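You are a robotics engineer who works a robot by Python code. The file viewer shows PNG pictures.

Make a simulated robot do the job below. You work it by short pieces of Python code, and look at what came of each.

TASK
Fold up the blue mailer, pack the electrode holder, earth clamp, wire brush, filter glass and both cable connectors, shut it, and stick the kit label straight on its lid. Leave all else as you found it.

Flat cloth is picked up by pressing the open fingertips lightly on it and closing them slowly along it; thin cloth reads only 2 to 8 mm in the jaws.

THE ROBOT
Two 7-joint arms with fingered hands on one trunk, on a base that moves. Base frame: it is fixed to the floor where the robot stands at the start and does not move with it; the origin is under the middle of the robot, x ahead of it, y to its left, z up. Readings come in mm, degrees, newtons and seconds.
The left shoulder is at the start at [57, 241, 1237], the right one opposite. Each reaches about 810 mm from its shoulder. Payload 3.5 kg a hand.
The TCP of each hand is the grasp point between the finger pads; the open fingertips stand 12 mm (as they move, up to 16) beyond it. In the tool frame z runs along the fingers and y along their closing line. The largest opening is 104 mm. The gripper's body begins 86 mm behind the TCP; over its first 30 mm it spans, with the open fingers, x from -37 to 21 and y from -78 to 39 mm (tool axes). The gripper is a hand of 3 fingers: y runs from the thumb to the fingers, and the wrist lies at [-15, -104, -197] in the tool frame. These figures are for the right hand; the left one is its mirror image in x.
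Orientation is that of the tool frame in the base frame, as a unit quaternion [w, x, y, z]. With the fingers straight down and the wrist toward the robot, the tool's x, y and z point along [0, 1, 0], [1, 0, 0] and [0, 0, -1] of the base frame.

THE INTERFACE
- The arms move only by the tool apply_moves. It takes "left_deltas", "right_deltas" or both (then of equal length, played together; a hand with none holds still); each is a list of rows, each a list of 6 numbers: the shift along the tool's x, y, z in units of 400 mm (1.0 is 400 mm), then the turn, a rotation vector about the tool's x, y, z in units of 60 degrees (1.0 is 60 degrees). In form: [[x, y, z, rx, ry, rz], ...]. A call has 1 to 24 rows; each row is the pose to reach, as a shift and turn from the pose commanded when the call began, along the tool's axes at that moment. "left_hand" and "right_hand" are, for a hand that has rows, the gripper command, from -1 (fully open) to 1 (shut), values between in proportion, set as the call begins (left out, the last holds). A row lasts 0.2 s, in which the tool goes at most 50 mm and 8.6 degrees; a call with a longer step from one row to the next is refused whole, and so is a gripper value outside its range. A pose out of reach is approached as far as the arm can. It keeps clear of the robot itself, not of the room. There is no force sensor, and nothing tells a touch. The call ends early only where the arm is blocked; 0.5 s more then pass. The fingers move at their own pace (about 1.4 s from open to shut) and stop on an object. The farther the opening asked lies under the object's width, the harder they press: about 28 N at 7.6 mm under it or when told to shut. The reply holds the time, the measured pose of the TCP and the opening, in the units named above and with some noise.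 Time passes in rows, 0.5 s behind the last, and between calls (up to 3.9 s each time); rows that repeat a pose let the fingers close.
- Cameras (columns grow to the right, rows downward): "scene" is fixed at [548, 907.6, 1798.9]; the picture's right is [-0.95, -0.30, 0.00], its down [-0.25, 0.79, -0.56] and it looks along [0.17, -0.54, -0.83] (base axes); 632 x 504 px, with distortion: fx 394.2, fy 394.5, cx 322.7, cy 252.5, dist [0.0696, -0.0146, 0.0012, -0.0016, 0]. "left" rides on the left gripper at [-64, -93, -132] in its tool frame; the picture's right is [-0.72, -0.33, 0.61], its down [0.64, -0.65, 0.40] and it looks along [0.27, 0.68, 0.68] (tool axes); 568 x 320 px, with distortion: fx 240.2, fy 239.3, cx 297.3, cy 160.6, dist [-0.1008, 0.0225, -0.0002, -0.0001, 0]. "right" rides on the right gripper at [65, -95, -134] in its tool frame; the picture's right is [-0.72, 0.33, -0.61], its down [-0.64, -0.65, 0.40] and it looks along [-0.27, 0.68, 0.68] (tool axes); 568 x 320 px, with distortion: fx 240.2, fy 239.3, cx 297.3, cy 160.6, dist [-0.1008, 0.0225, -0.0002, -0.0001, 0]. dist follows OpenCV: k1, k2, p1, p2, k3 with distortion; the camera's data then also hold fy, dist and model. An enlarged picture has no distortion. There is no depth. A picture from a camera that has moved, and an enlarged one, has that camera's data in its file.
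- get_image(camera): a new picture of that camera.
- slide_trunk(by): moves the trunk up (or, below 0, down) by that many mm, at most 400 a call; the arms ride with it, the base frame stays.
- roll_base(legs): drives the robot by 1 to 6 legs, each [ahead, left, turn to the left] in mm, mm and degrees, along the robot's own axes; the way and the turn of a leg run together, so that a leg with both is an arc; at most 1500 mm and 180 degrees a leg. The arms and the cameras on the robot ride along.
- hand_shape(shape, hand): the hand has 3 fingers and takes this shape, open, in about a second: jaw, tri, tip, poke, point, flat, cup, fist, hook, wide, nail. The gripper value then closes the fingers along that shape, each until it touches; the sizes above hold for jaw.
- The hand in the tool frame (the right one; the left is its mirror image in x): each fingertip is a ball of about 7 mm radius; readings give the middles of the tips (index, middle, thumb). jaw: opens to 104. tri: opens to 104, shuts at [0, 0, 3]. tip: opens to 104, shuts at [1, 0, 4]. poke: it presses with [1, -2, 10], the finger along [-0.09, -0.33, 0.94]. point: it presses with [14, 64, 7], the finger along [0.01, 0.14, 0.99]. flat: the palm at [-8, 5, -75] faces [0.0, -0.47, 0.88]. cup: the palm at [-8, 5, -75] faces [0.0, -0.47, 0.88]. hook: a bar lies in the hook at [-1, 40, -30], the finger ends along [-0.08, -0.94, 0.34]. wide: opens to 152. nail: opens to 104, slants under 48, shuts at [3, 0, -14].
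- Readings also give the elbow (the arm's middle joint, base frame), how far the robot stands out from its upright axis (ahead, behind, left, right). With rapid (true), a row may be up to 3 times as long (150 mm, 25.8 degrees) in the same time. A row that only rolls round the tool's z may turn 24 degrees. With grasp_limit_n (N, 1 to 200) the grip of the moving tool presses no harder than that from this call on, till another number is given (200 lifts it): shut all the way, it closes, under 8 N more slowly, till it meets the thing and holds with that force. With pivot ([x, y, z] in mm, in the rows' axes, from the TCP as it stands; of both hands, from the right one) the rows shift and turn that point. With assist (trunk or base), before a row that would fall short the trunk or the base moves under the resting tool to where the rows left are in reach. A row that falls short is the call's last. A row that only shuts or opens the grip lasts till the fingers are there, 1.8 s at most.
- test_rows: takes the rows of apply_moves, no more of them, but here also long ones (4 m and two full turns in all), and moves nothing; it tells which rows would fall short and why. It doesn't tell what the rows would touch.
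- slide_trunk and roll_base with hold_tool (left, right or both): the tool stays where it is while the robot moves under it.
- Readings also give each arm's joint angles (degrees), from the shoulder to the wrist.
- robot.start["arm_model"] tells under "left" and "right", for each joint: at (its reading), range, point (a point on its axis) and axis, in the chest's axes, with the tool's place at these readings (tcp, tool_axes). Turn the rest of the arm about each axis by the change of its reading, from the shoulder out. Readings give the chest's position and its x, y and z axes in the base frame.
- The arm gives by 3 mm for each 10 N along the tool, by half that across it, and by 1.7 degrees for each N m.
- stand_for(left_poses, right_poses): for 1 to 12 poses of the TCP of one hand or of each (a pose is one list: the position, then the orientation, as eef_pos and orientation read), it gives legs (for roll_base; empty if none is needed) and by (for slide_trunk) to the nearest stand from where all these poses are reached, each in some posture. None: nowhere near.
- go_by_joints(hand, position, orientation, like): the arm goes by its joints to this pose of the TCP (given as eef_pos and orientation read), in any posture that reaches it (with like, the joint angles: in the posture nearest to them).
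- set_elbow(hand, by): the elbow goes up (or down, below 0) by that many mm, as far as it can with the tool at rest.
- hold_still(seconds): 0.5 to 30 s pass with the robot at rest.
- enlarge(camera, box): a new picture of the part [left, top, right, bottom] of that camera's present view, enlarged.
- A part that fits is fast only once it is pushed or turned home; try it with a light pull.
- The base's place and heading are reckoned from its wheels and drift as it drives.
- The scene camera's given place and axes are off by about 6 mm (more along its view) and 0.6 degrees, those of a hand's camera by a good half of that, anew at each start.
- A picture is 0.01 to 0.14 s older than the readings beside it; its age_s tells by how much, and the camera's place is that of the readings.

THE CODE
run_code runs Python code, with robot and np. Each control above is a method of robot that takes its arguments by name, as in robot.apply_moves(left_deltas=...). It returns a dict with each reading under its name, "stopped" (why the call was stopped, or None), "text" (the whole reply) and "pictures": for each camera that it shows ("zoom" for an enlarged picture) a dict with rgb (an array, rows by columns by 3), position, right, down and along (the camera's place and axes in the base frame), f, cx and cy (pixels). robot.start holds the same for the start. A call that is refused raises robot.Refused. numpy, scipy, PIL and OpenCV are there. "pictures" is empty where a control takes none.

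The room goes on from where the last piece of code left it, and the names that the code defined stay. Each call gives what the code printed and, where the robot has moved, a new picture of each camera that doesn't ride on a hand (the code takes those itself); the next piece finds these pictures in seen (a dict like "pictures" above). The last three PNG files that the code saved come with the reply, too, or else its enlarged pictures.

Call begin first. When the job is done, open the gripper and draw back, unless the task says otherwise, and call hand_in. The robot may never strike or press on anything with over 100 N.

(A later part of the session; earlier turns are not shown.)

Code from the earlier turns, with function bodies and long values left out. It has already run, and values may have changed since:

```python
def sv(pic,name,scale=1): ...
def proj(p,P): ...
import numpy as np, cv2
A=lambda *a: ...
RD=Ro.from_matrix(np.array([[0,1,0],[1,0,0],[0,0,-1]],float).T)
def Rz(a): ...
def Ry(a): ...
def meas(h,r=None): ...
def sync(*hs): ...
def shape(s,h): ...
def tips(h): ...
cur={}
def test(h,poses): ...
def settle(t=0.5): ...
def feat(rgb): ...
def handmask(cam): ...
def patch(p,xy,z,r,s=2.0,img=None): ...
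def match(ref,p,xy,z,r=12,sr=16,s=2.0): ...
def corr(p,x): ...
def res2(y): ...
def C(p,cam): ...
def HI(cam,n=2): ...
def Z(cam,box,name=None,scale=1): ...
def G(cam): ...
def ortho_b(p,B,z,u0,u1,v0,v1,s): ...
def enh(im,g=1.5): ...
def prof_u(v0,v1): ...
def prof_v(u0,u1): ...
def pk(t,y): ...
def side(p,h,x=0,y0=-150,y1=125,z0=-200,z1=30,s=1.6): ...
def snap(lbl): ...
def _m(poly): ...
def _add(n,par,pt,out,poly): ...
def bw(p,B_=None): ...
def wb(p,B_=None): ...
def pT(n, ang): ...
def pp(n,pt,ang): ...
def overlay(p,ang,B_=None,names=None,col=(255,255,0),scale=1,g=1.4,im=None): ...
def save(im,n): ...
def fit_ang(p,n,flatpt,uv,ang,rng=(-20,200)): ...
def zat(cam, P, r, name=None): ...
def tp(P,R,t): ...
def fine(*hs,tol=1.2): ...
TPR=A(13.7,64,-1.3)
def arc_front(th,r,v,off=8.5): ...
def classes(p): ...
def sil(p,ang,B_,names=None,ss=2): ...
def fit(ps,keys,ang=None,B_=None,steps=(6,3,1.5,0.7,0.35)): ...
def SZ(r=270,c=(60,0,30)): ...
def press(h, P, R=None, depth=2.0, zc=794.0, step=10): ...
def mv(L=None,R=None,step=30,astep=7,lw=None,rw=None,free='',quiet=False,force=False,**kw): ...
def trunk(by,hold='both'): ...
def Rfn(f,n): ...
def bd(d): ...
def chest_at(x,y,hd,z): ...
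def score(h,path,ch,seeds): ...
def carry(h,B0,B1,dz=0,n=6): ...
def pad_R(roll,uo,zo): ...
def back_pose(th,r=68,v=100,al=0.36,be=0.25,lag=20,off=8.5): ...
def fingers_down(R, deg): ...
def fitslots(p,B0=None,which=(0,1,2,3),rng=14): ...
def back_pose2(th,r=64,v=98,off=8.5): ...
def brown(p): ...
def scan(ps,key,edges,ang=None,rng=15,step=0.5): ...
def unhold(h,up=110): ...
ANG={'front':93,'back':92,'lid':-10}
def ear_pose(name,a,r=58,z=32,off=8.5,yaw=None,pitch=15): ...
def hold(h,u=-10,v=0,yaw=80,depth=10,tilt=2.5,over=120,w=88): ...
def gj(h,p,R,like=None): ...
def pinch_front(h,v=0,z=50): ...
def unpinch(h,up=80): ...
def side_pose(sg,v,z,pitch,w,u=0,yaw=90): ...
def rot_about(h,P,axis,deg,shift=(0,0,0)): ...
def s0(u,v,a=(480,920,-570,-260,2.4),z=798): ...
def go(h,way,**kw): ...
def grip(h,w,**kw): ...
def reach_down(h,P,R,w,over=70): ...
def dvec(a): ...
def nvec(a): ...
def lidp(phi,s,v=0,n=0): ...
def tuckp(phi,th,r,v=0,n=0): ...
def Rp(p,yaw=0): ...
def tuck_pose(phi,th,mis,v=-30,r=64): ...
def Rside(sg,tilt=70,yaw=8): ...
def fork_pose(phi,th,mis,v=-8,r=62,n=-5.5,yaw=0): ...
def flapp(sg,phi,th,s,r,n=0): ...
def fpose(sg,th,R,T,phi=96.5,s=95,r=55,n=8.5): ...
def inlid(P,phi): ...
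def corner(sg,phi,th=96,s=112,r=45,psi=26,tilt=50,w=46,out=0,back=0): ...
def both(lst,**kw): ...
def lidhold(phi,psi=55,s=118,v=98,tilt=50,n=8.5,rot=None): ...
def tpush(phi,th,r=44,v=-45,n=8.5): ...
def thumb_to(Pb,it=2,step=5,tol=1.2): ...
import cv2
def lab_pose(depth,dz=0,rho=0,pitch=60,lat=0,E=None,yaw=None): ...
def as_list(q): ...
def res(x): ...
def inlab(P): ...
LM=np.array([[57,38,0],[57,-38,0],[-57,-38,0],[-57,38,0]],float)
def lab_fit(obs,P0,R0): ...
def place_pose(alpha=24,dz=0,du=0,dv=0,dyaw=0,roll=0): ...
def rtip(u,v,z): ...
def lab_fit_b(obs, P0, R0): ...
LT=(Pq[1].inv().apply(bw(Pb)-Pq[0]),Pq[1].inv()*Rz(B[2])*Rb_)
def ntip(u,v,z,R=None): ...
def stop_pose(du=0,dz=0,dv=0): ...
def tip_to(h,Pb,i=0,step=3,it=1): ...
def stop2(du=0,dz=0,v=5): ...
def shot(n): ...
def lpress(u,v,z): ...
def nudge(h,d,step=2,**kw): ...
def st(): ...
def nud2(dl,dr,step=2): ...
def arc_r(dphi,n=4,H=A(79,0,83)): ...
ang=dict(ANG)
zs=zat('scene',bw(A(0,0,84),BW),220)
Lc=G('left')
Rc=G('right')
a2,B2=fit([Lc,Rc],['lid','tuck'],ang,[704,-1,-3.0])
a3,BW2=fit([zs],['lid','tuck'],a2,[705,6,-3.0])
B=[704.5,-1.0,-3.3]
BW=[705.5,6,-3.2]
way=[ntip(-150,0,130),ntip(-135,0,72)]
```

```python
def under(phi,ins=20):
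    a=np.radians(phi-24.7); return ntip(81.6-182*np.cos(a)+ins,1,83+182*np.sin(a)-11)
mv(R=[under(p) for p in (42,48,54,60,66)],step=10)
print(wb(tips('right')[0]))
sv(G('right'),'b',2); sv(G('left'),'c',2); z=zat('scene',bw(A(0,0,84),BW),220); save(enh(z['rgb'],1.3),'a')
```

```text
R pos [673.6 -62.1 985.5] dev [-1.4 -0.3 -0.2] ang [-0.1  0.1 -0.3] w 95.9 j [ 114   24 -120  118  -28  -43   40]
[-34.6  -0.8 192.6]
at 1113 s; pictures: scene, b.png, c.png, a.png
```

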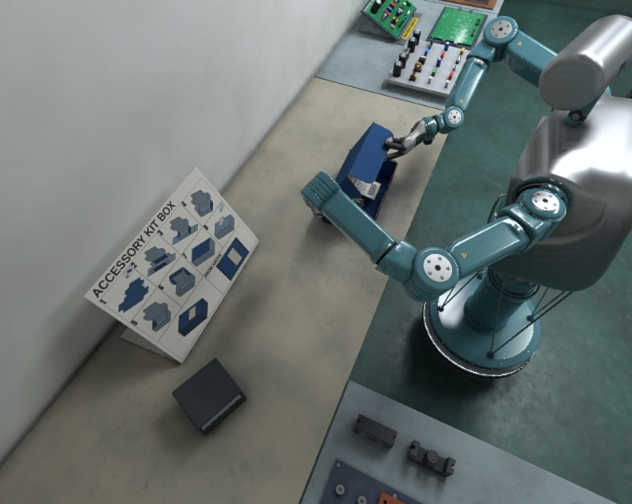

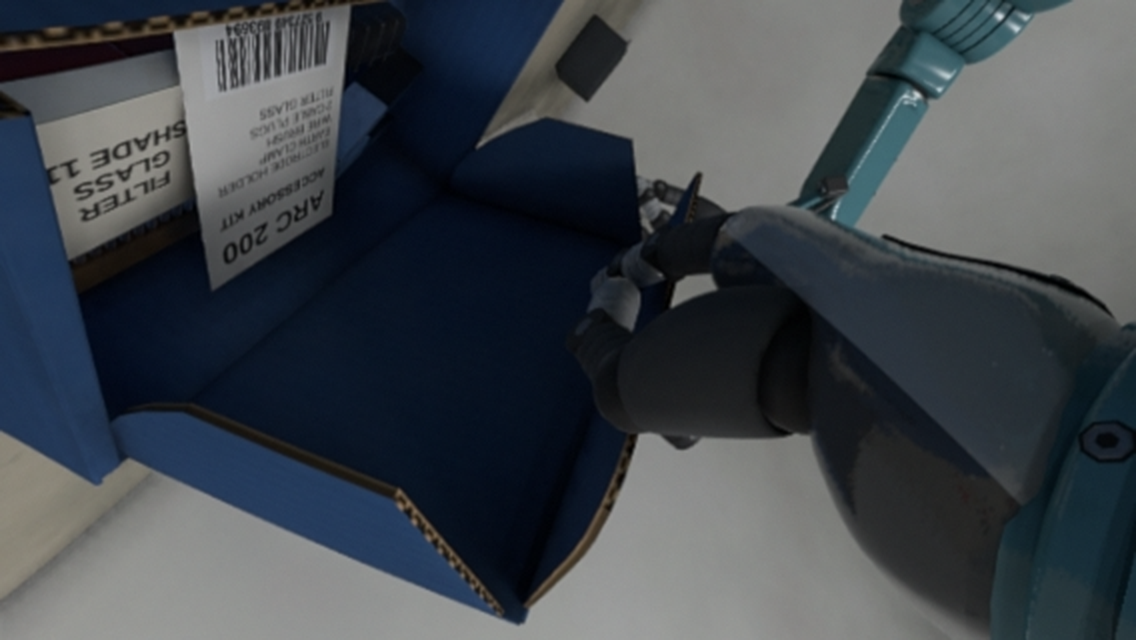

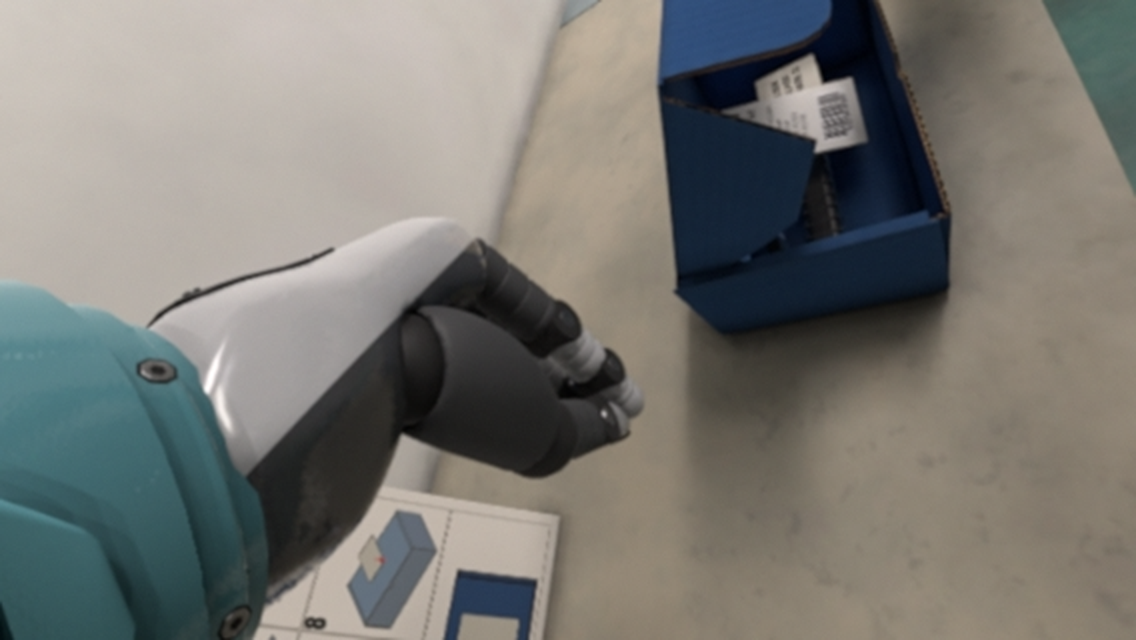

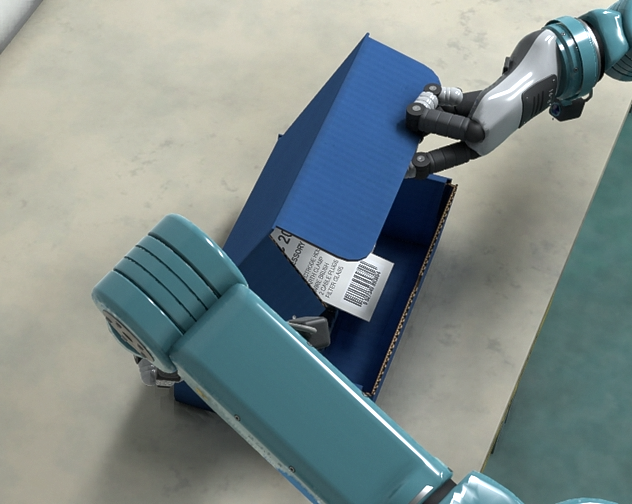

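```python
Rc=G('right'); Lc=G('left')
zl=zat('left',bw(A(-5,-10,50)),85); zr=zat('right',bw(A(0,-10,50)),85); zs=zat('scene',bw(A(-5,-10,50),BW),85)
for z,n in ((zl,'a'),(zr,'b'),(zs,'c')): save(cv2.resize(enh(z['rgb'],1.3),None,fx=2,fy=2,interpolation=cv2.INTER_CUBIC),n)
print(LM, LT)
```

```text
[[ 57.  38.   0.]
 [ 57. -38.   0.]
 [-57. -38.   0.]
 [-57.  38.   0.]] (array([-11.2,  -5. ,  47.4]), Rotation.from_matrix(array([[-0.2,  1. , -0. ],
                            [-0.1,  0. ,  1. ],
                            [ 1. ,  0.2,  0.1]])))
at 1113 s; pictures: a.png, b.png, c.png
```

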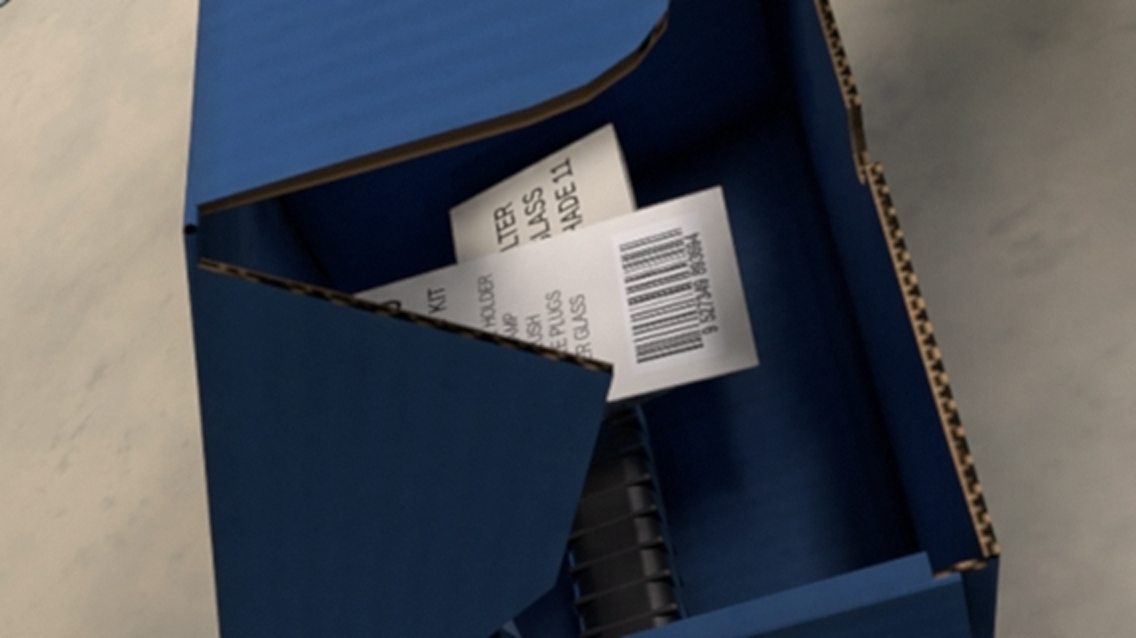

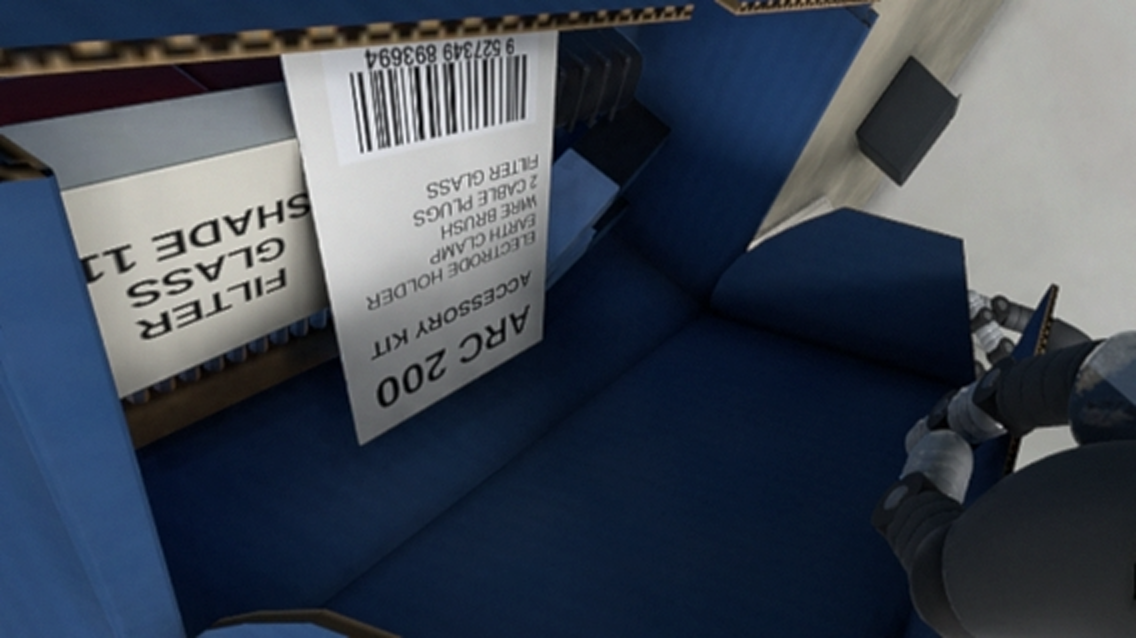

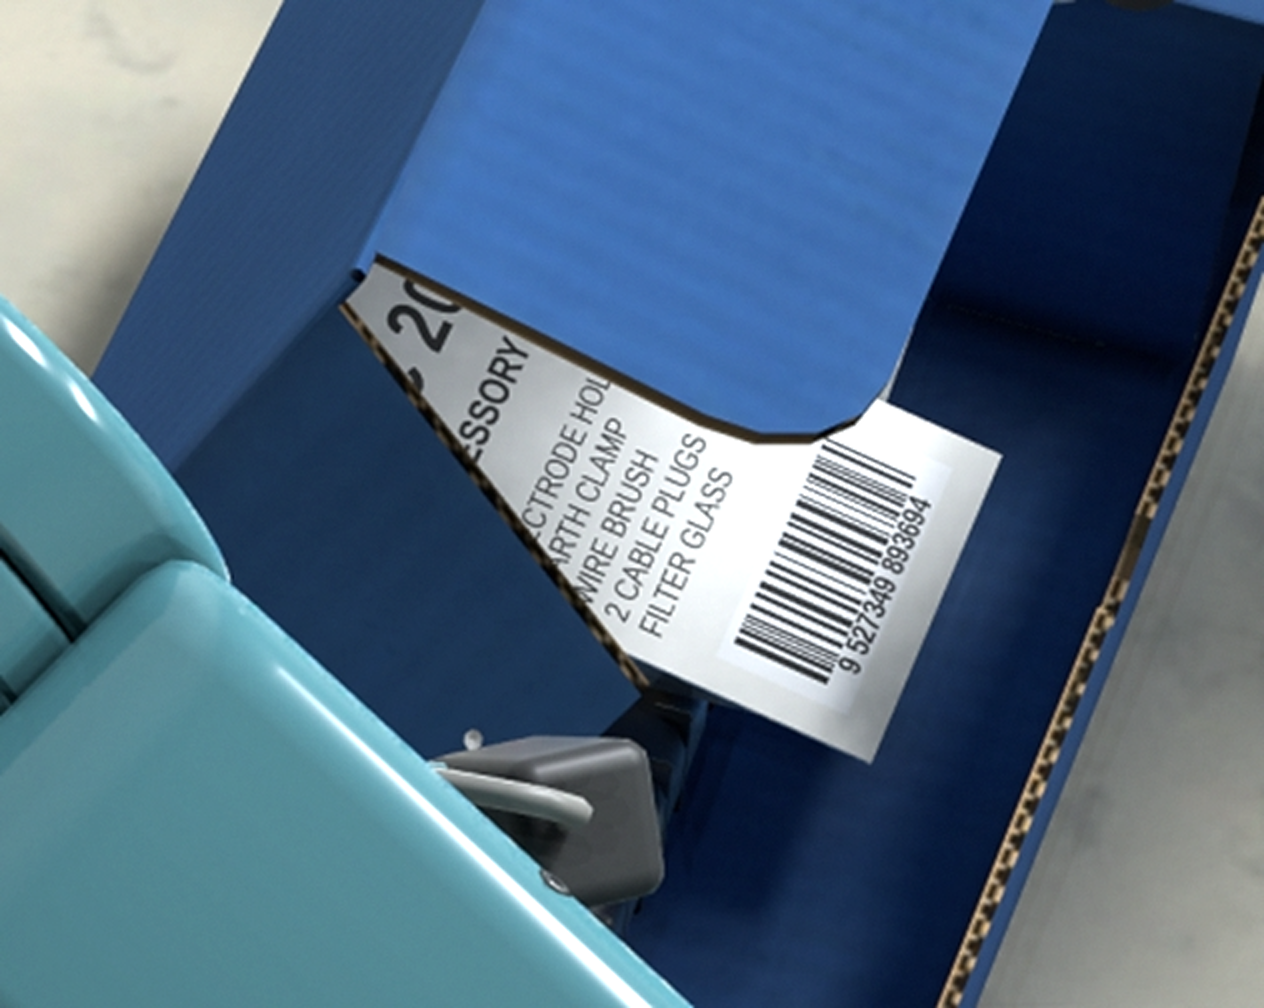

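```python
from scipy.spatial.transform import Rotation as Ro
obs=[(zl,B,{2:(721,186),3:(759,365)}),(zr,B,{1:(360,444),0:(542,340)}),(zs,BW,{2:(1002,456),3:(872,764)})]
P,Rl,f=lab_fit_b(obs,A(0,-10,50),Ro.identity()); print(P,Rl.as_euler('ZYX',degrees=True),np.round(f,1)); print(np.round(P+Rl.apply(LM),1))
zs2=zat('scene',bw(A(0,0,110),BW),220)
ang=dict(ANG); ang.update(lid=14,tuck=80,dl=85,dr=85)
a3,BW2=fit([zs2],['lid','tuck'],ang,BW); print({k:a3[k] for k in ['lid','tuck']},BW2)
save(overlay(zs2,a3,BW2,scale=2,g=1.3),'a'); save(overlay(Lc,a3,B,scale=2,g=1.3),'b');  save(overlay(Rc,a3,B,scale=2,g=1.8),'c')
```

```text
[ -1.4 -18.4  49. ] [ -0.9 -10.7   0.8] [-4.3  1.9 -3.4 -0.1  1.7 -0.8 -1.3 -0.6  3.9  1.5  1.2 -0.5]
[[ 55.1  18.7  60.1]
 [ 54.1 -57.3  59.1]
 [-57.9 -55.5  38. ]
 [-56.9  20.5  39. ]]
{'lid': 27.5, 'tuck': 81.0} [705.5, 6.0, -3.2]
at 1113 s; pictures: a.png, b.png, c.png
```

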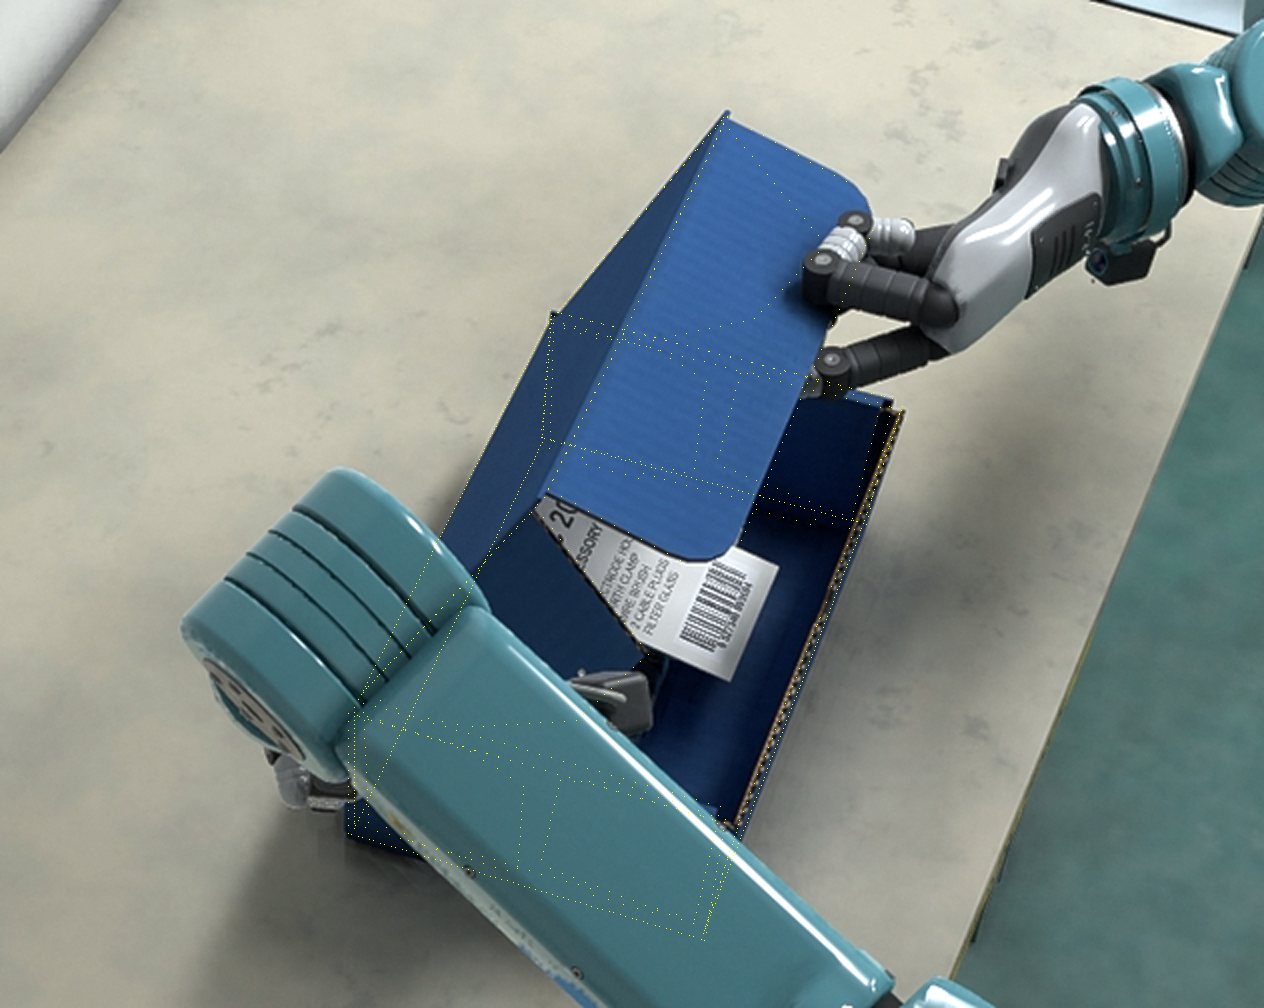

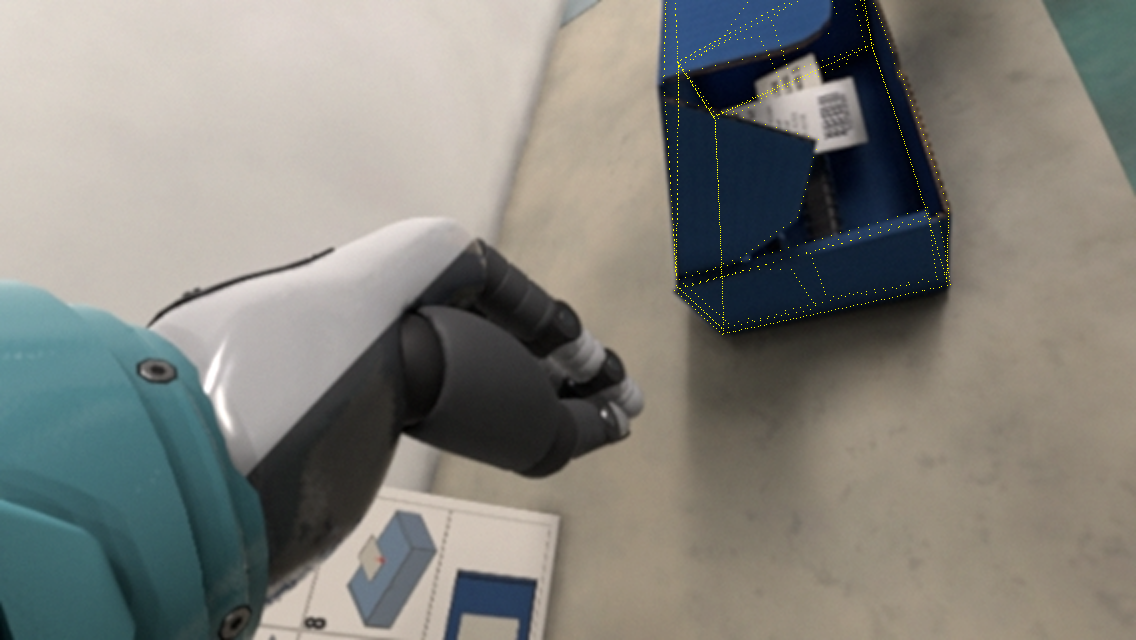

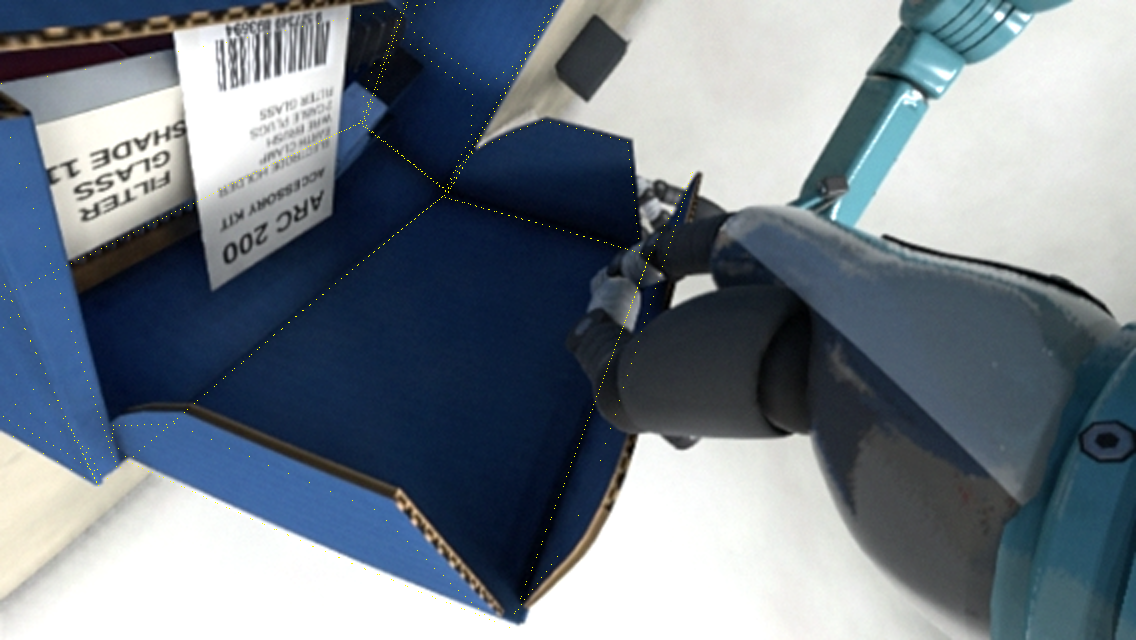

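```python
sync('right'); p0,R0=cur['right']; t0=wb(p0+R0.apply(TPR)); H=A(81.6,0,82.9)
def swing(d,k=0.6):
    t=H+Ry(d).apply(t0-H); R=Rz(B[2])*Ry(d*k)*Rz(-B[2])*R0
    return tp(bw(t),R,TPR)
print(test('right',[swing(d) for d in (15,30,45,60)]))
mv(R=[swing(d) for d in (6,12,18,24,30)],step=10)
sv(G('right'),'b',2); sv(G('left'),'c',2); z=zat('scene',bw(A(0,0,130),BW),240); save(enh(z['rgb'],1.3),'a')
```

```text
every row is in reach
right fingertips at the last pose, as now bent (base frame): [[823.0, -7.0, 1020.0], [797.0, -81.0, 1071.0], [801.0, -40.0, 1033.0]]
R pos [ 748.5  -67.  1027.2] dev [ 1.  -0.6  0.8] ang [-0.1 -0.2  0.1] w 95.9 j [ 128   17 -121   97   -5  -13   48]
at 1116 s; pictures: scene, b.png, c.png, a.png
```

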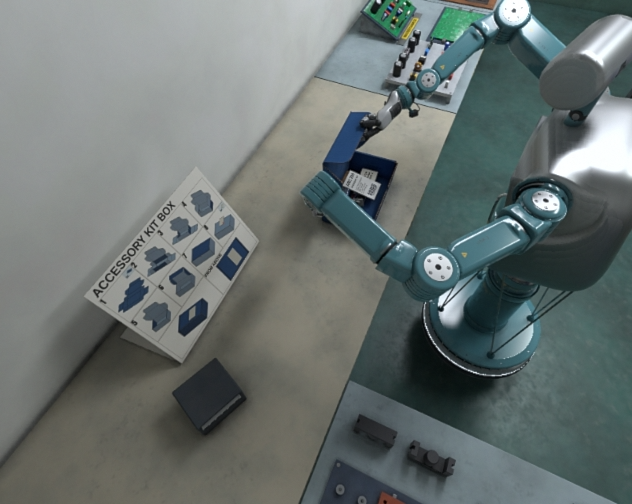

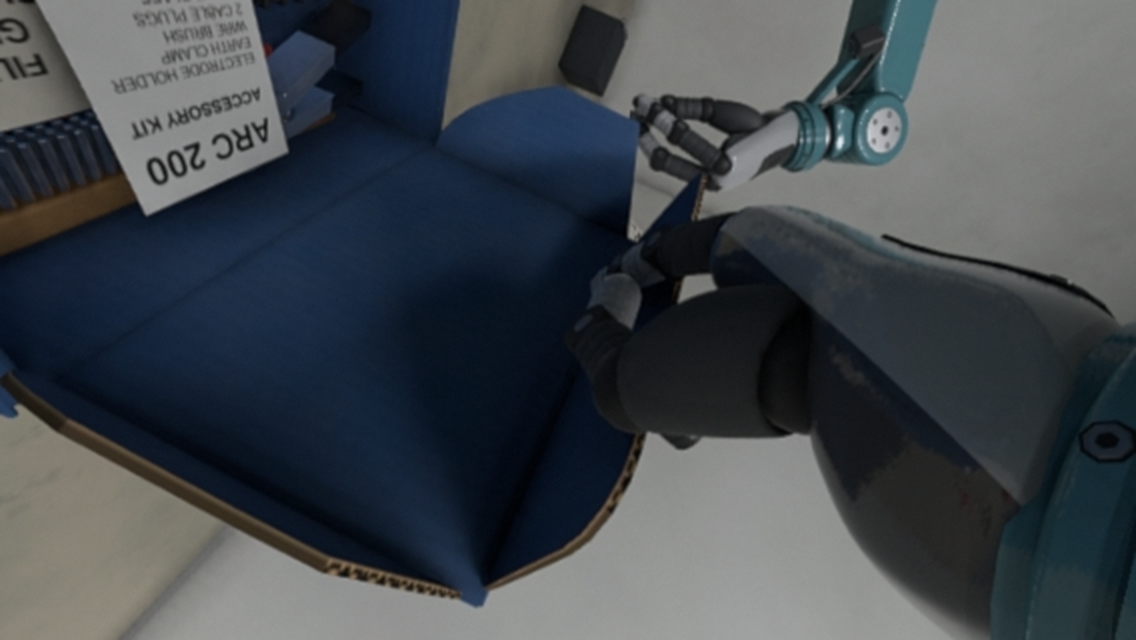

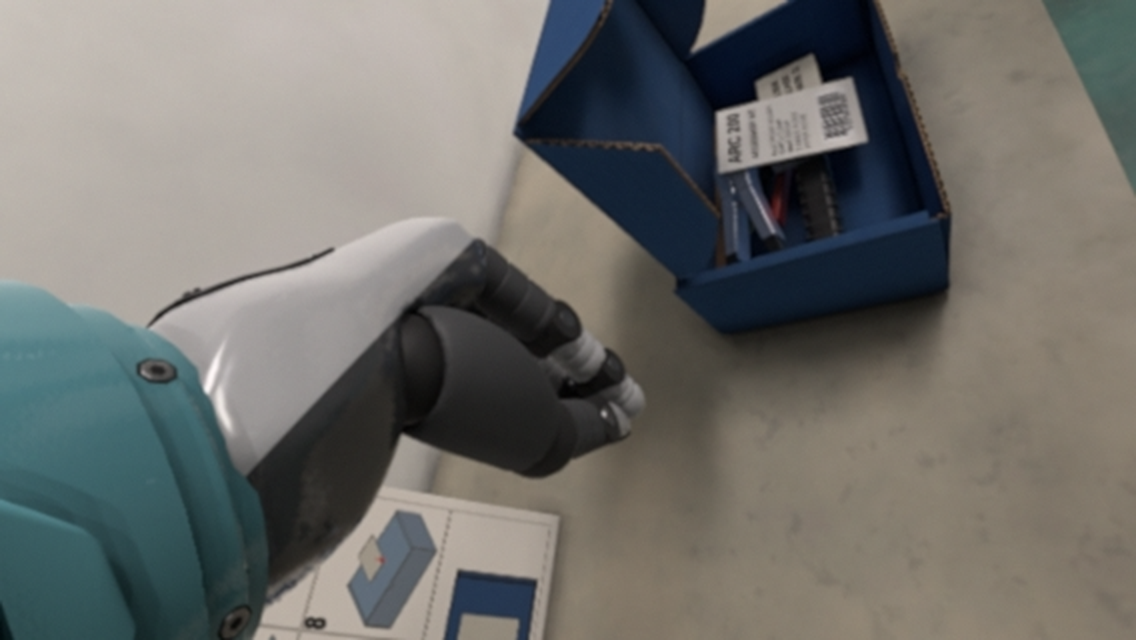

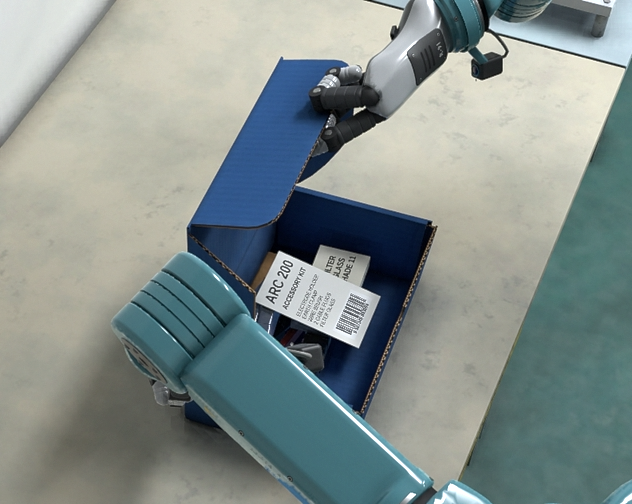

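```python
mv(R=[swing(d) for d in (36,42,48,54,60)],step=10)
z=zat('scene',bw(A(0,0,130),BW),240); save(enh(z['rgb'],1.3),'a')
mv(R=[swing(d) for d in (54,48,42,36,30)],step=10)
sv(G('right'),'b',2); sv(G('left'),'c',2)
```

```text
R pos [ 833.6  -71.6 1026.4] dev [ 0.7 -0.3  1.2] ang [ 0.2 -0.2  0.2] w 95.9 j [ 125   -2 -130   50    3   27   63]
R pos [ 748.2  -64.5 1027.1] dev [0.7 1.9 0.7] ang [ 0.1  0.  -0.1] w 95.9 j [ 128   17 -121   97   -6  -13   50]
at 1122 s; pictures: scene, a.png, b.png, c.png
```

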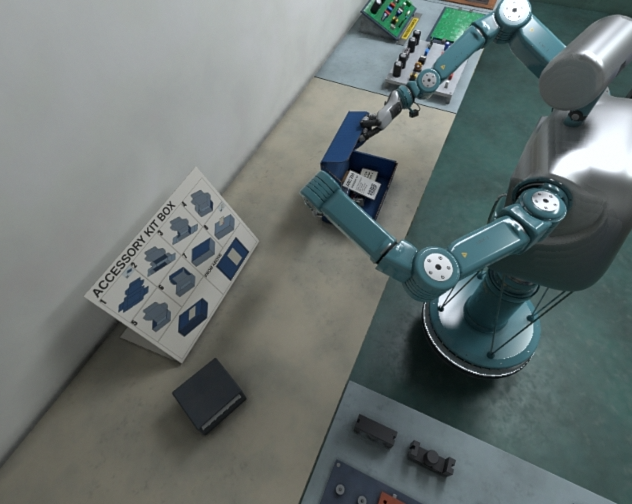

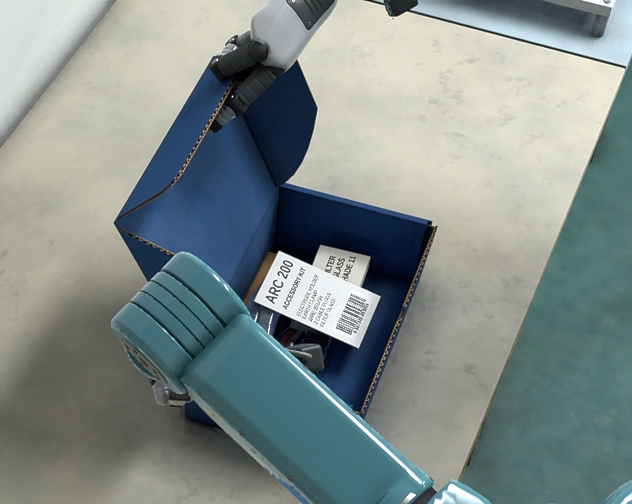

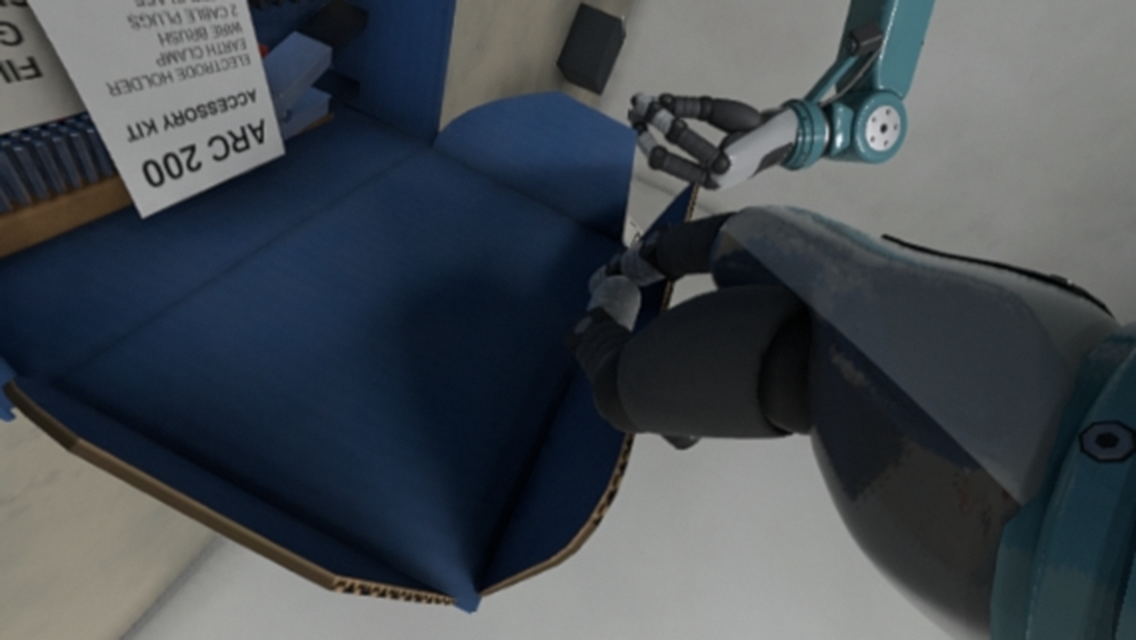

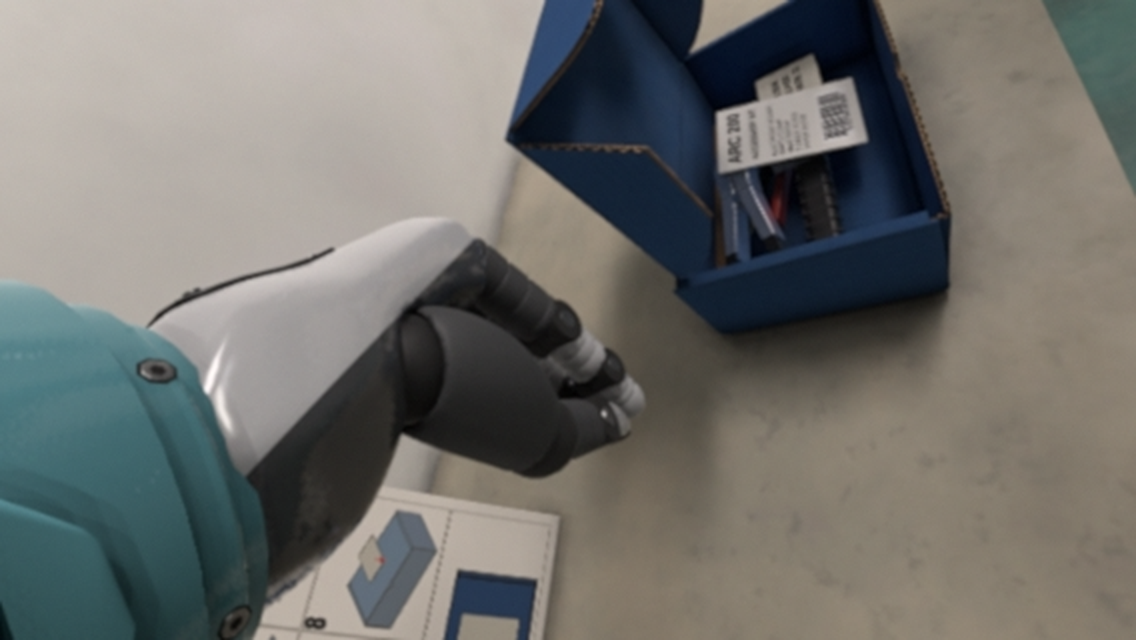

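```python
nudge('right',(-30,0,2),step=6)
nudge('right',(-70,0,10),step=12)
z=zat('scene',bw(A(0,0,130),BW),240); 
ang=dict(ANG); ang.update(lid=-2,tuck=80,dl=80,dr=80)
a3,BW2=fit([z],['lid','tuck','dr'],ang,BW); print({k:a3[k] for k in ['lid','tuck','dr']},BW2)
save(overlay(z,a3,BW2,scale=2,g=1.3),'a')
sv(G('right'),'b',2); sv(G('left'),'c',2)
```

```text
right tips [array([  6.2,   1. , 236.8])] dev [ 1.   0.6 -0.8]
right tips [array([-64.7,  -0.2, 248.6])] dev [ 0.  -0.5  1. ]
{'lid': -2.7, 'tuck': 82.2, 'dr': 75.4} [705.5, 6.0, -3.2]
at 1125 s; pictures: scene, a.png, b.png, c.png
```

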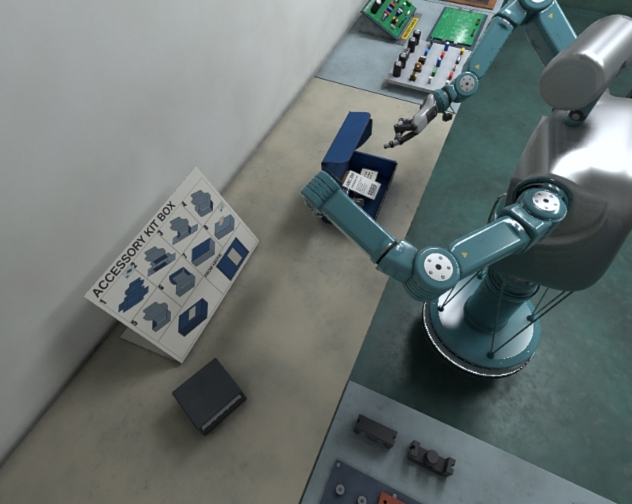

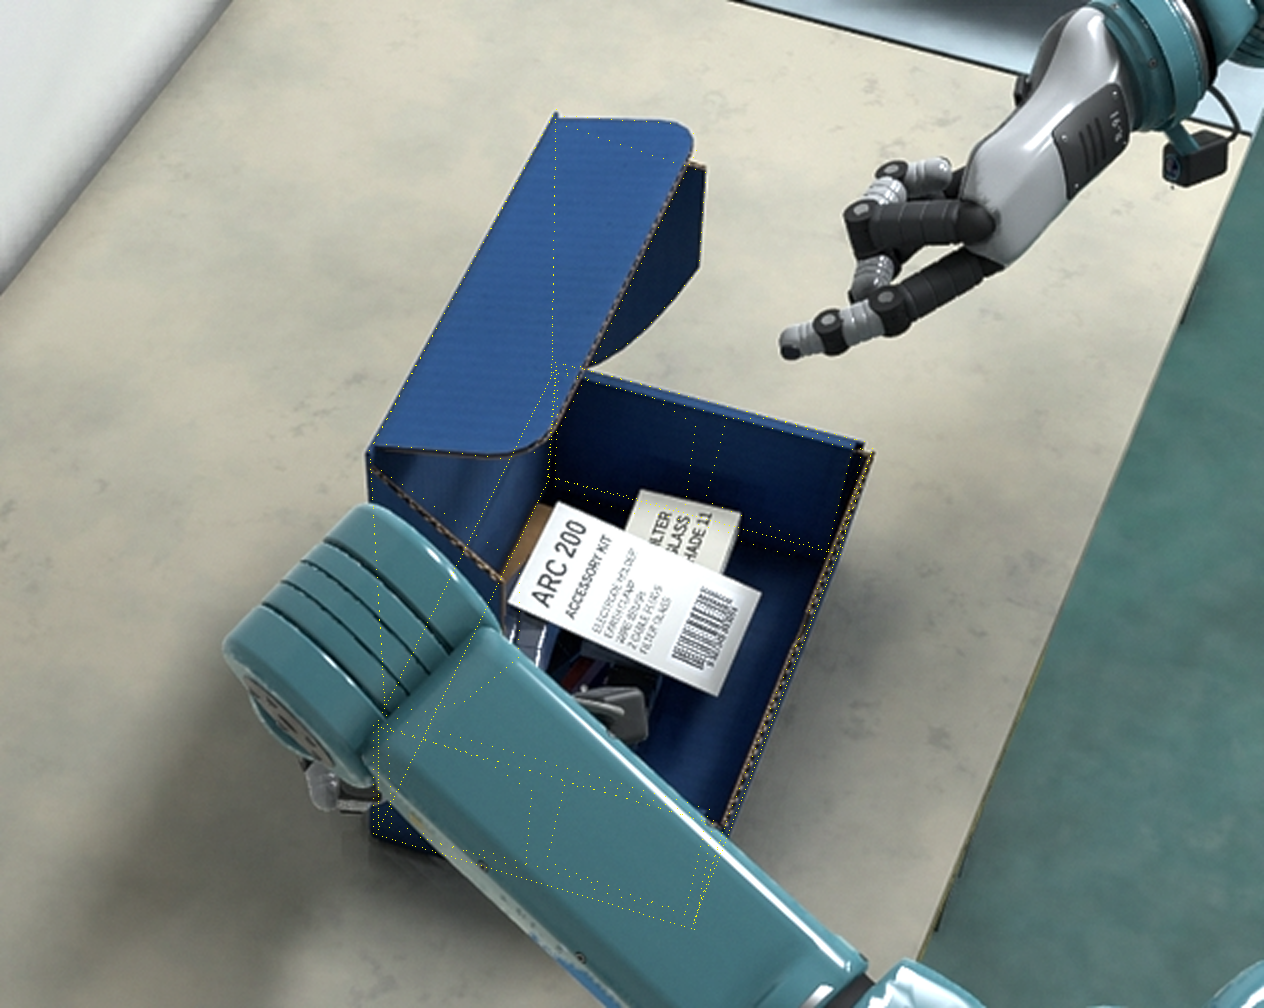

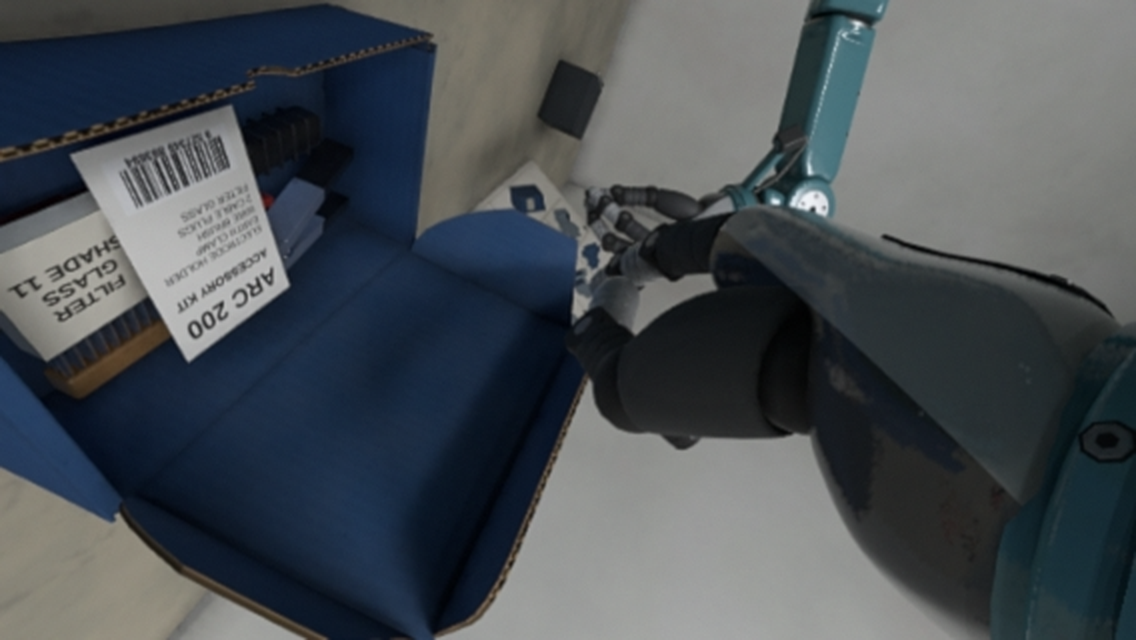

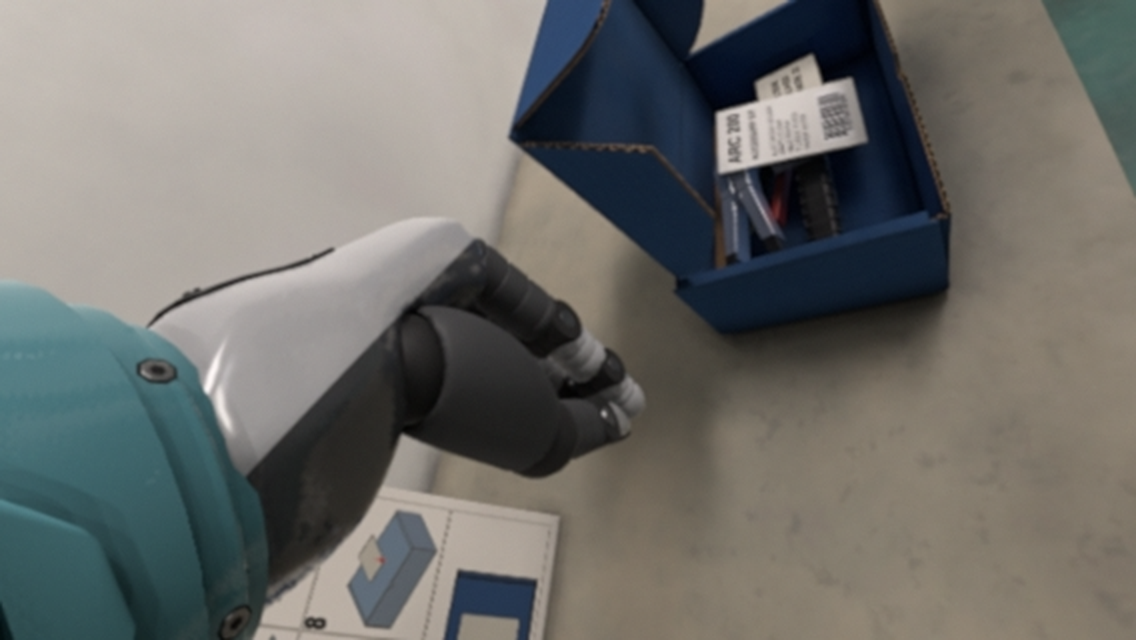

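```python
ANG.update(lid=-2.7,tuck=82,dl=75,dr=75)
LP,LR=P.copy(),Rl
def egrip(x=-46,h=1.5,y=0,P=None,R=None,dp=0):
    P=LP if P is None else P; R=LR if R is None else R
    Rt=Rz(B[2])*R*Ry(dp)*Rz(90)*RD
    return (bw(P+R.apply([x,y,h])),Rt)
print(test('right',[egrip(h=140),egrip(h=60),egrip()]))
shape('jaw','right'); sync('right')
mv(R=egrip(h=150),step=25)
mv(R=egrip(h=70),step=20,rw=94)
print([np.round(cur['right'][1].inv().apply(t-meas('right')[0]),1) for t in tips('right')])
sv(G('right'),'b',2); sv(G('left'),'c',2)
```

```text
every row is in reach
right fingertips at the last pose, as now bent (base frame): [[648.0, 49.0, 821.0], [656.0, -23.0, 881.0], [637.0, 17.0, 847.0]]
R pos [629.5 -16.5 968.5] dev [ 0.4 -0.6  0.6] ang [-0.1 -0.1  0.4] w 102.3 j [ 146   -6 -141   85   17   33   92]
R pos [644.9 -16.  888. ] dev [ 0.9 -0.1 -1.3] ang [-0.1 -0.1  0.3] w 95.8 j [ 131   -4 -136   81   -3   26  100]
[array([ 6.1, 53.9,  3.9]), array([-10.9,  54. ,   3.3]), array([ -0.1, -55.8,   2.6])]
at 1130 s; pictures: scene, b.png, c.png
```

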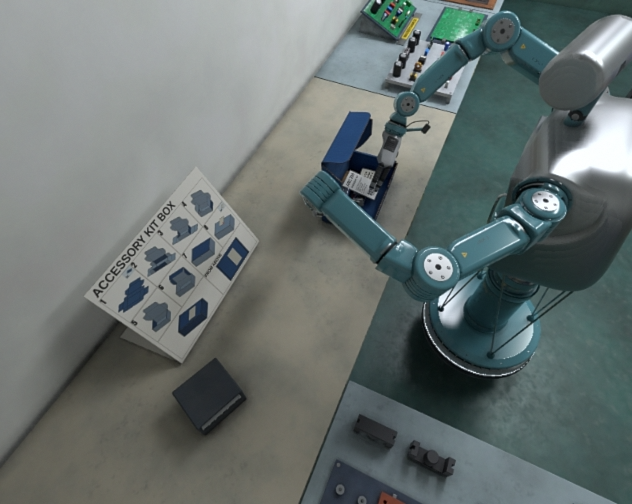

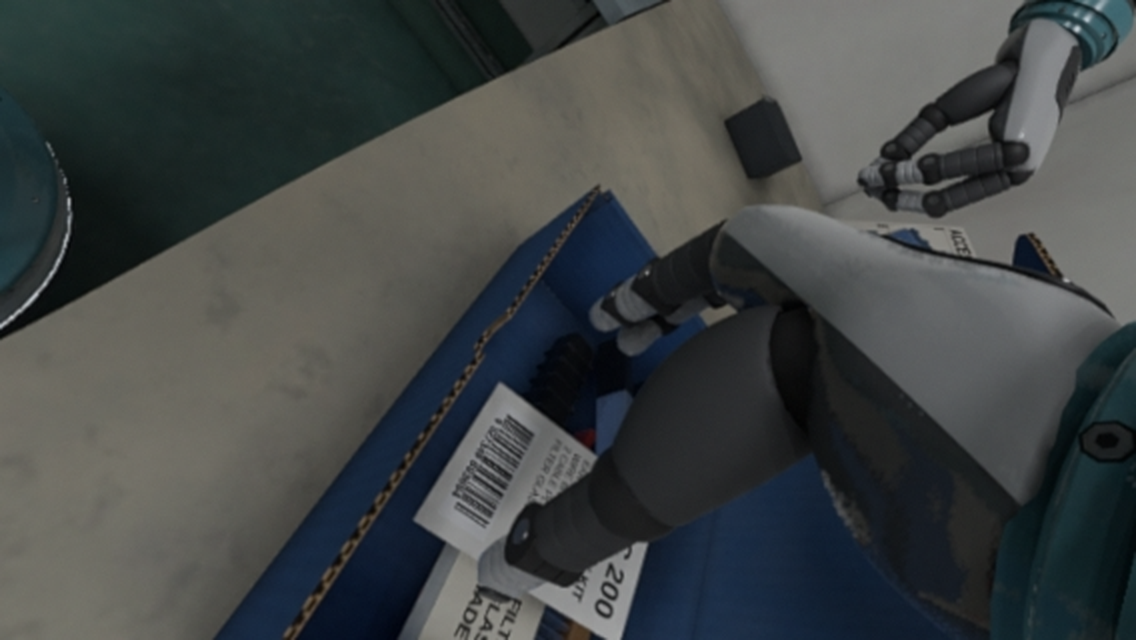

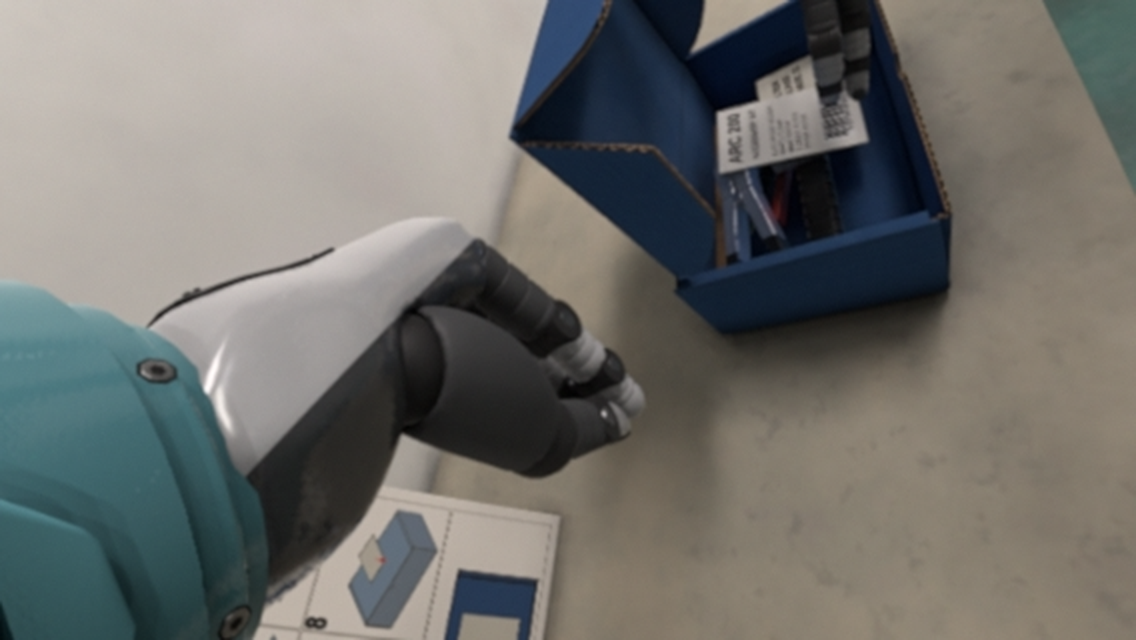

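```python
mv(R=egrip(h=20),step=10,rw=90); settle(0.5)
T=tips('right'); print([np.round(LR.inv().apply(wb(t)-LP),1) for t in T])
def labview(cams=('left','right','scene'),r=60,c=None,draw=True):
    out={}
    for cam,n in zip(cams,'abc'):
        Bf=BW if cam=='scene' else B
        cc=LP+LR.apply([-35,0,5]) if c is None else c
        z=zat(cam,bw(cc,Bf),r); im=cv2.resize(np.array(enh(z['rgb'],1.5)),None,fx=2,fy=2,interpolation=cv2.INTER_CUBIC)
        if draw:
            for q in proj(z,[bw(LP+LR.apply(m),Bf) for m in LM]): cv2.circle(im,(int(q[0]*2+.5),int(q[1]*2+.5)),4,(255,0,0),1)
            for t in tips('right'):
                q=proj(z,bw(wb(t),Bf))[0]; d=np.dot(t-np.array(z['position']),z['along']); cv2.circle(im,(int(q[0]*2+.5),int(q[1]*2+.5)),int(14*z['f']/d),(0,255,0),1)
        save(im,n); out[cam]=z
    return out
zz=labview()
```

```text
R pos [653.5 -15.5 839.5] dev [ 0.2  0.4 -0.7] ang [-0.2 -0.1  0.5] w 93.2 j [ 122   -3 -134   77  -13   24  104]
[array([-52. ,  51.2,  15.4]), array([-35.2,  53.1,  14.8]), array([-45. , -53.1,  16. ])]
at 1132 s; pictures: scene, a.png, b.png, c.png
```

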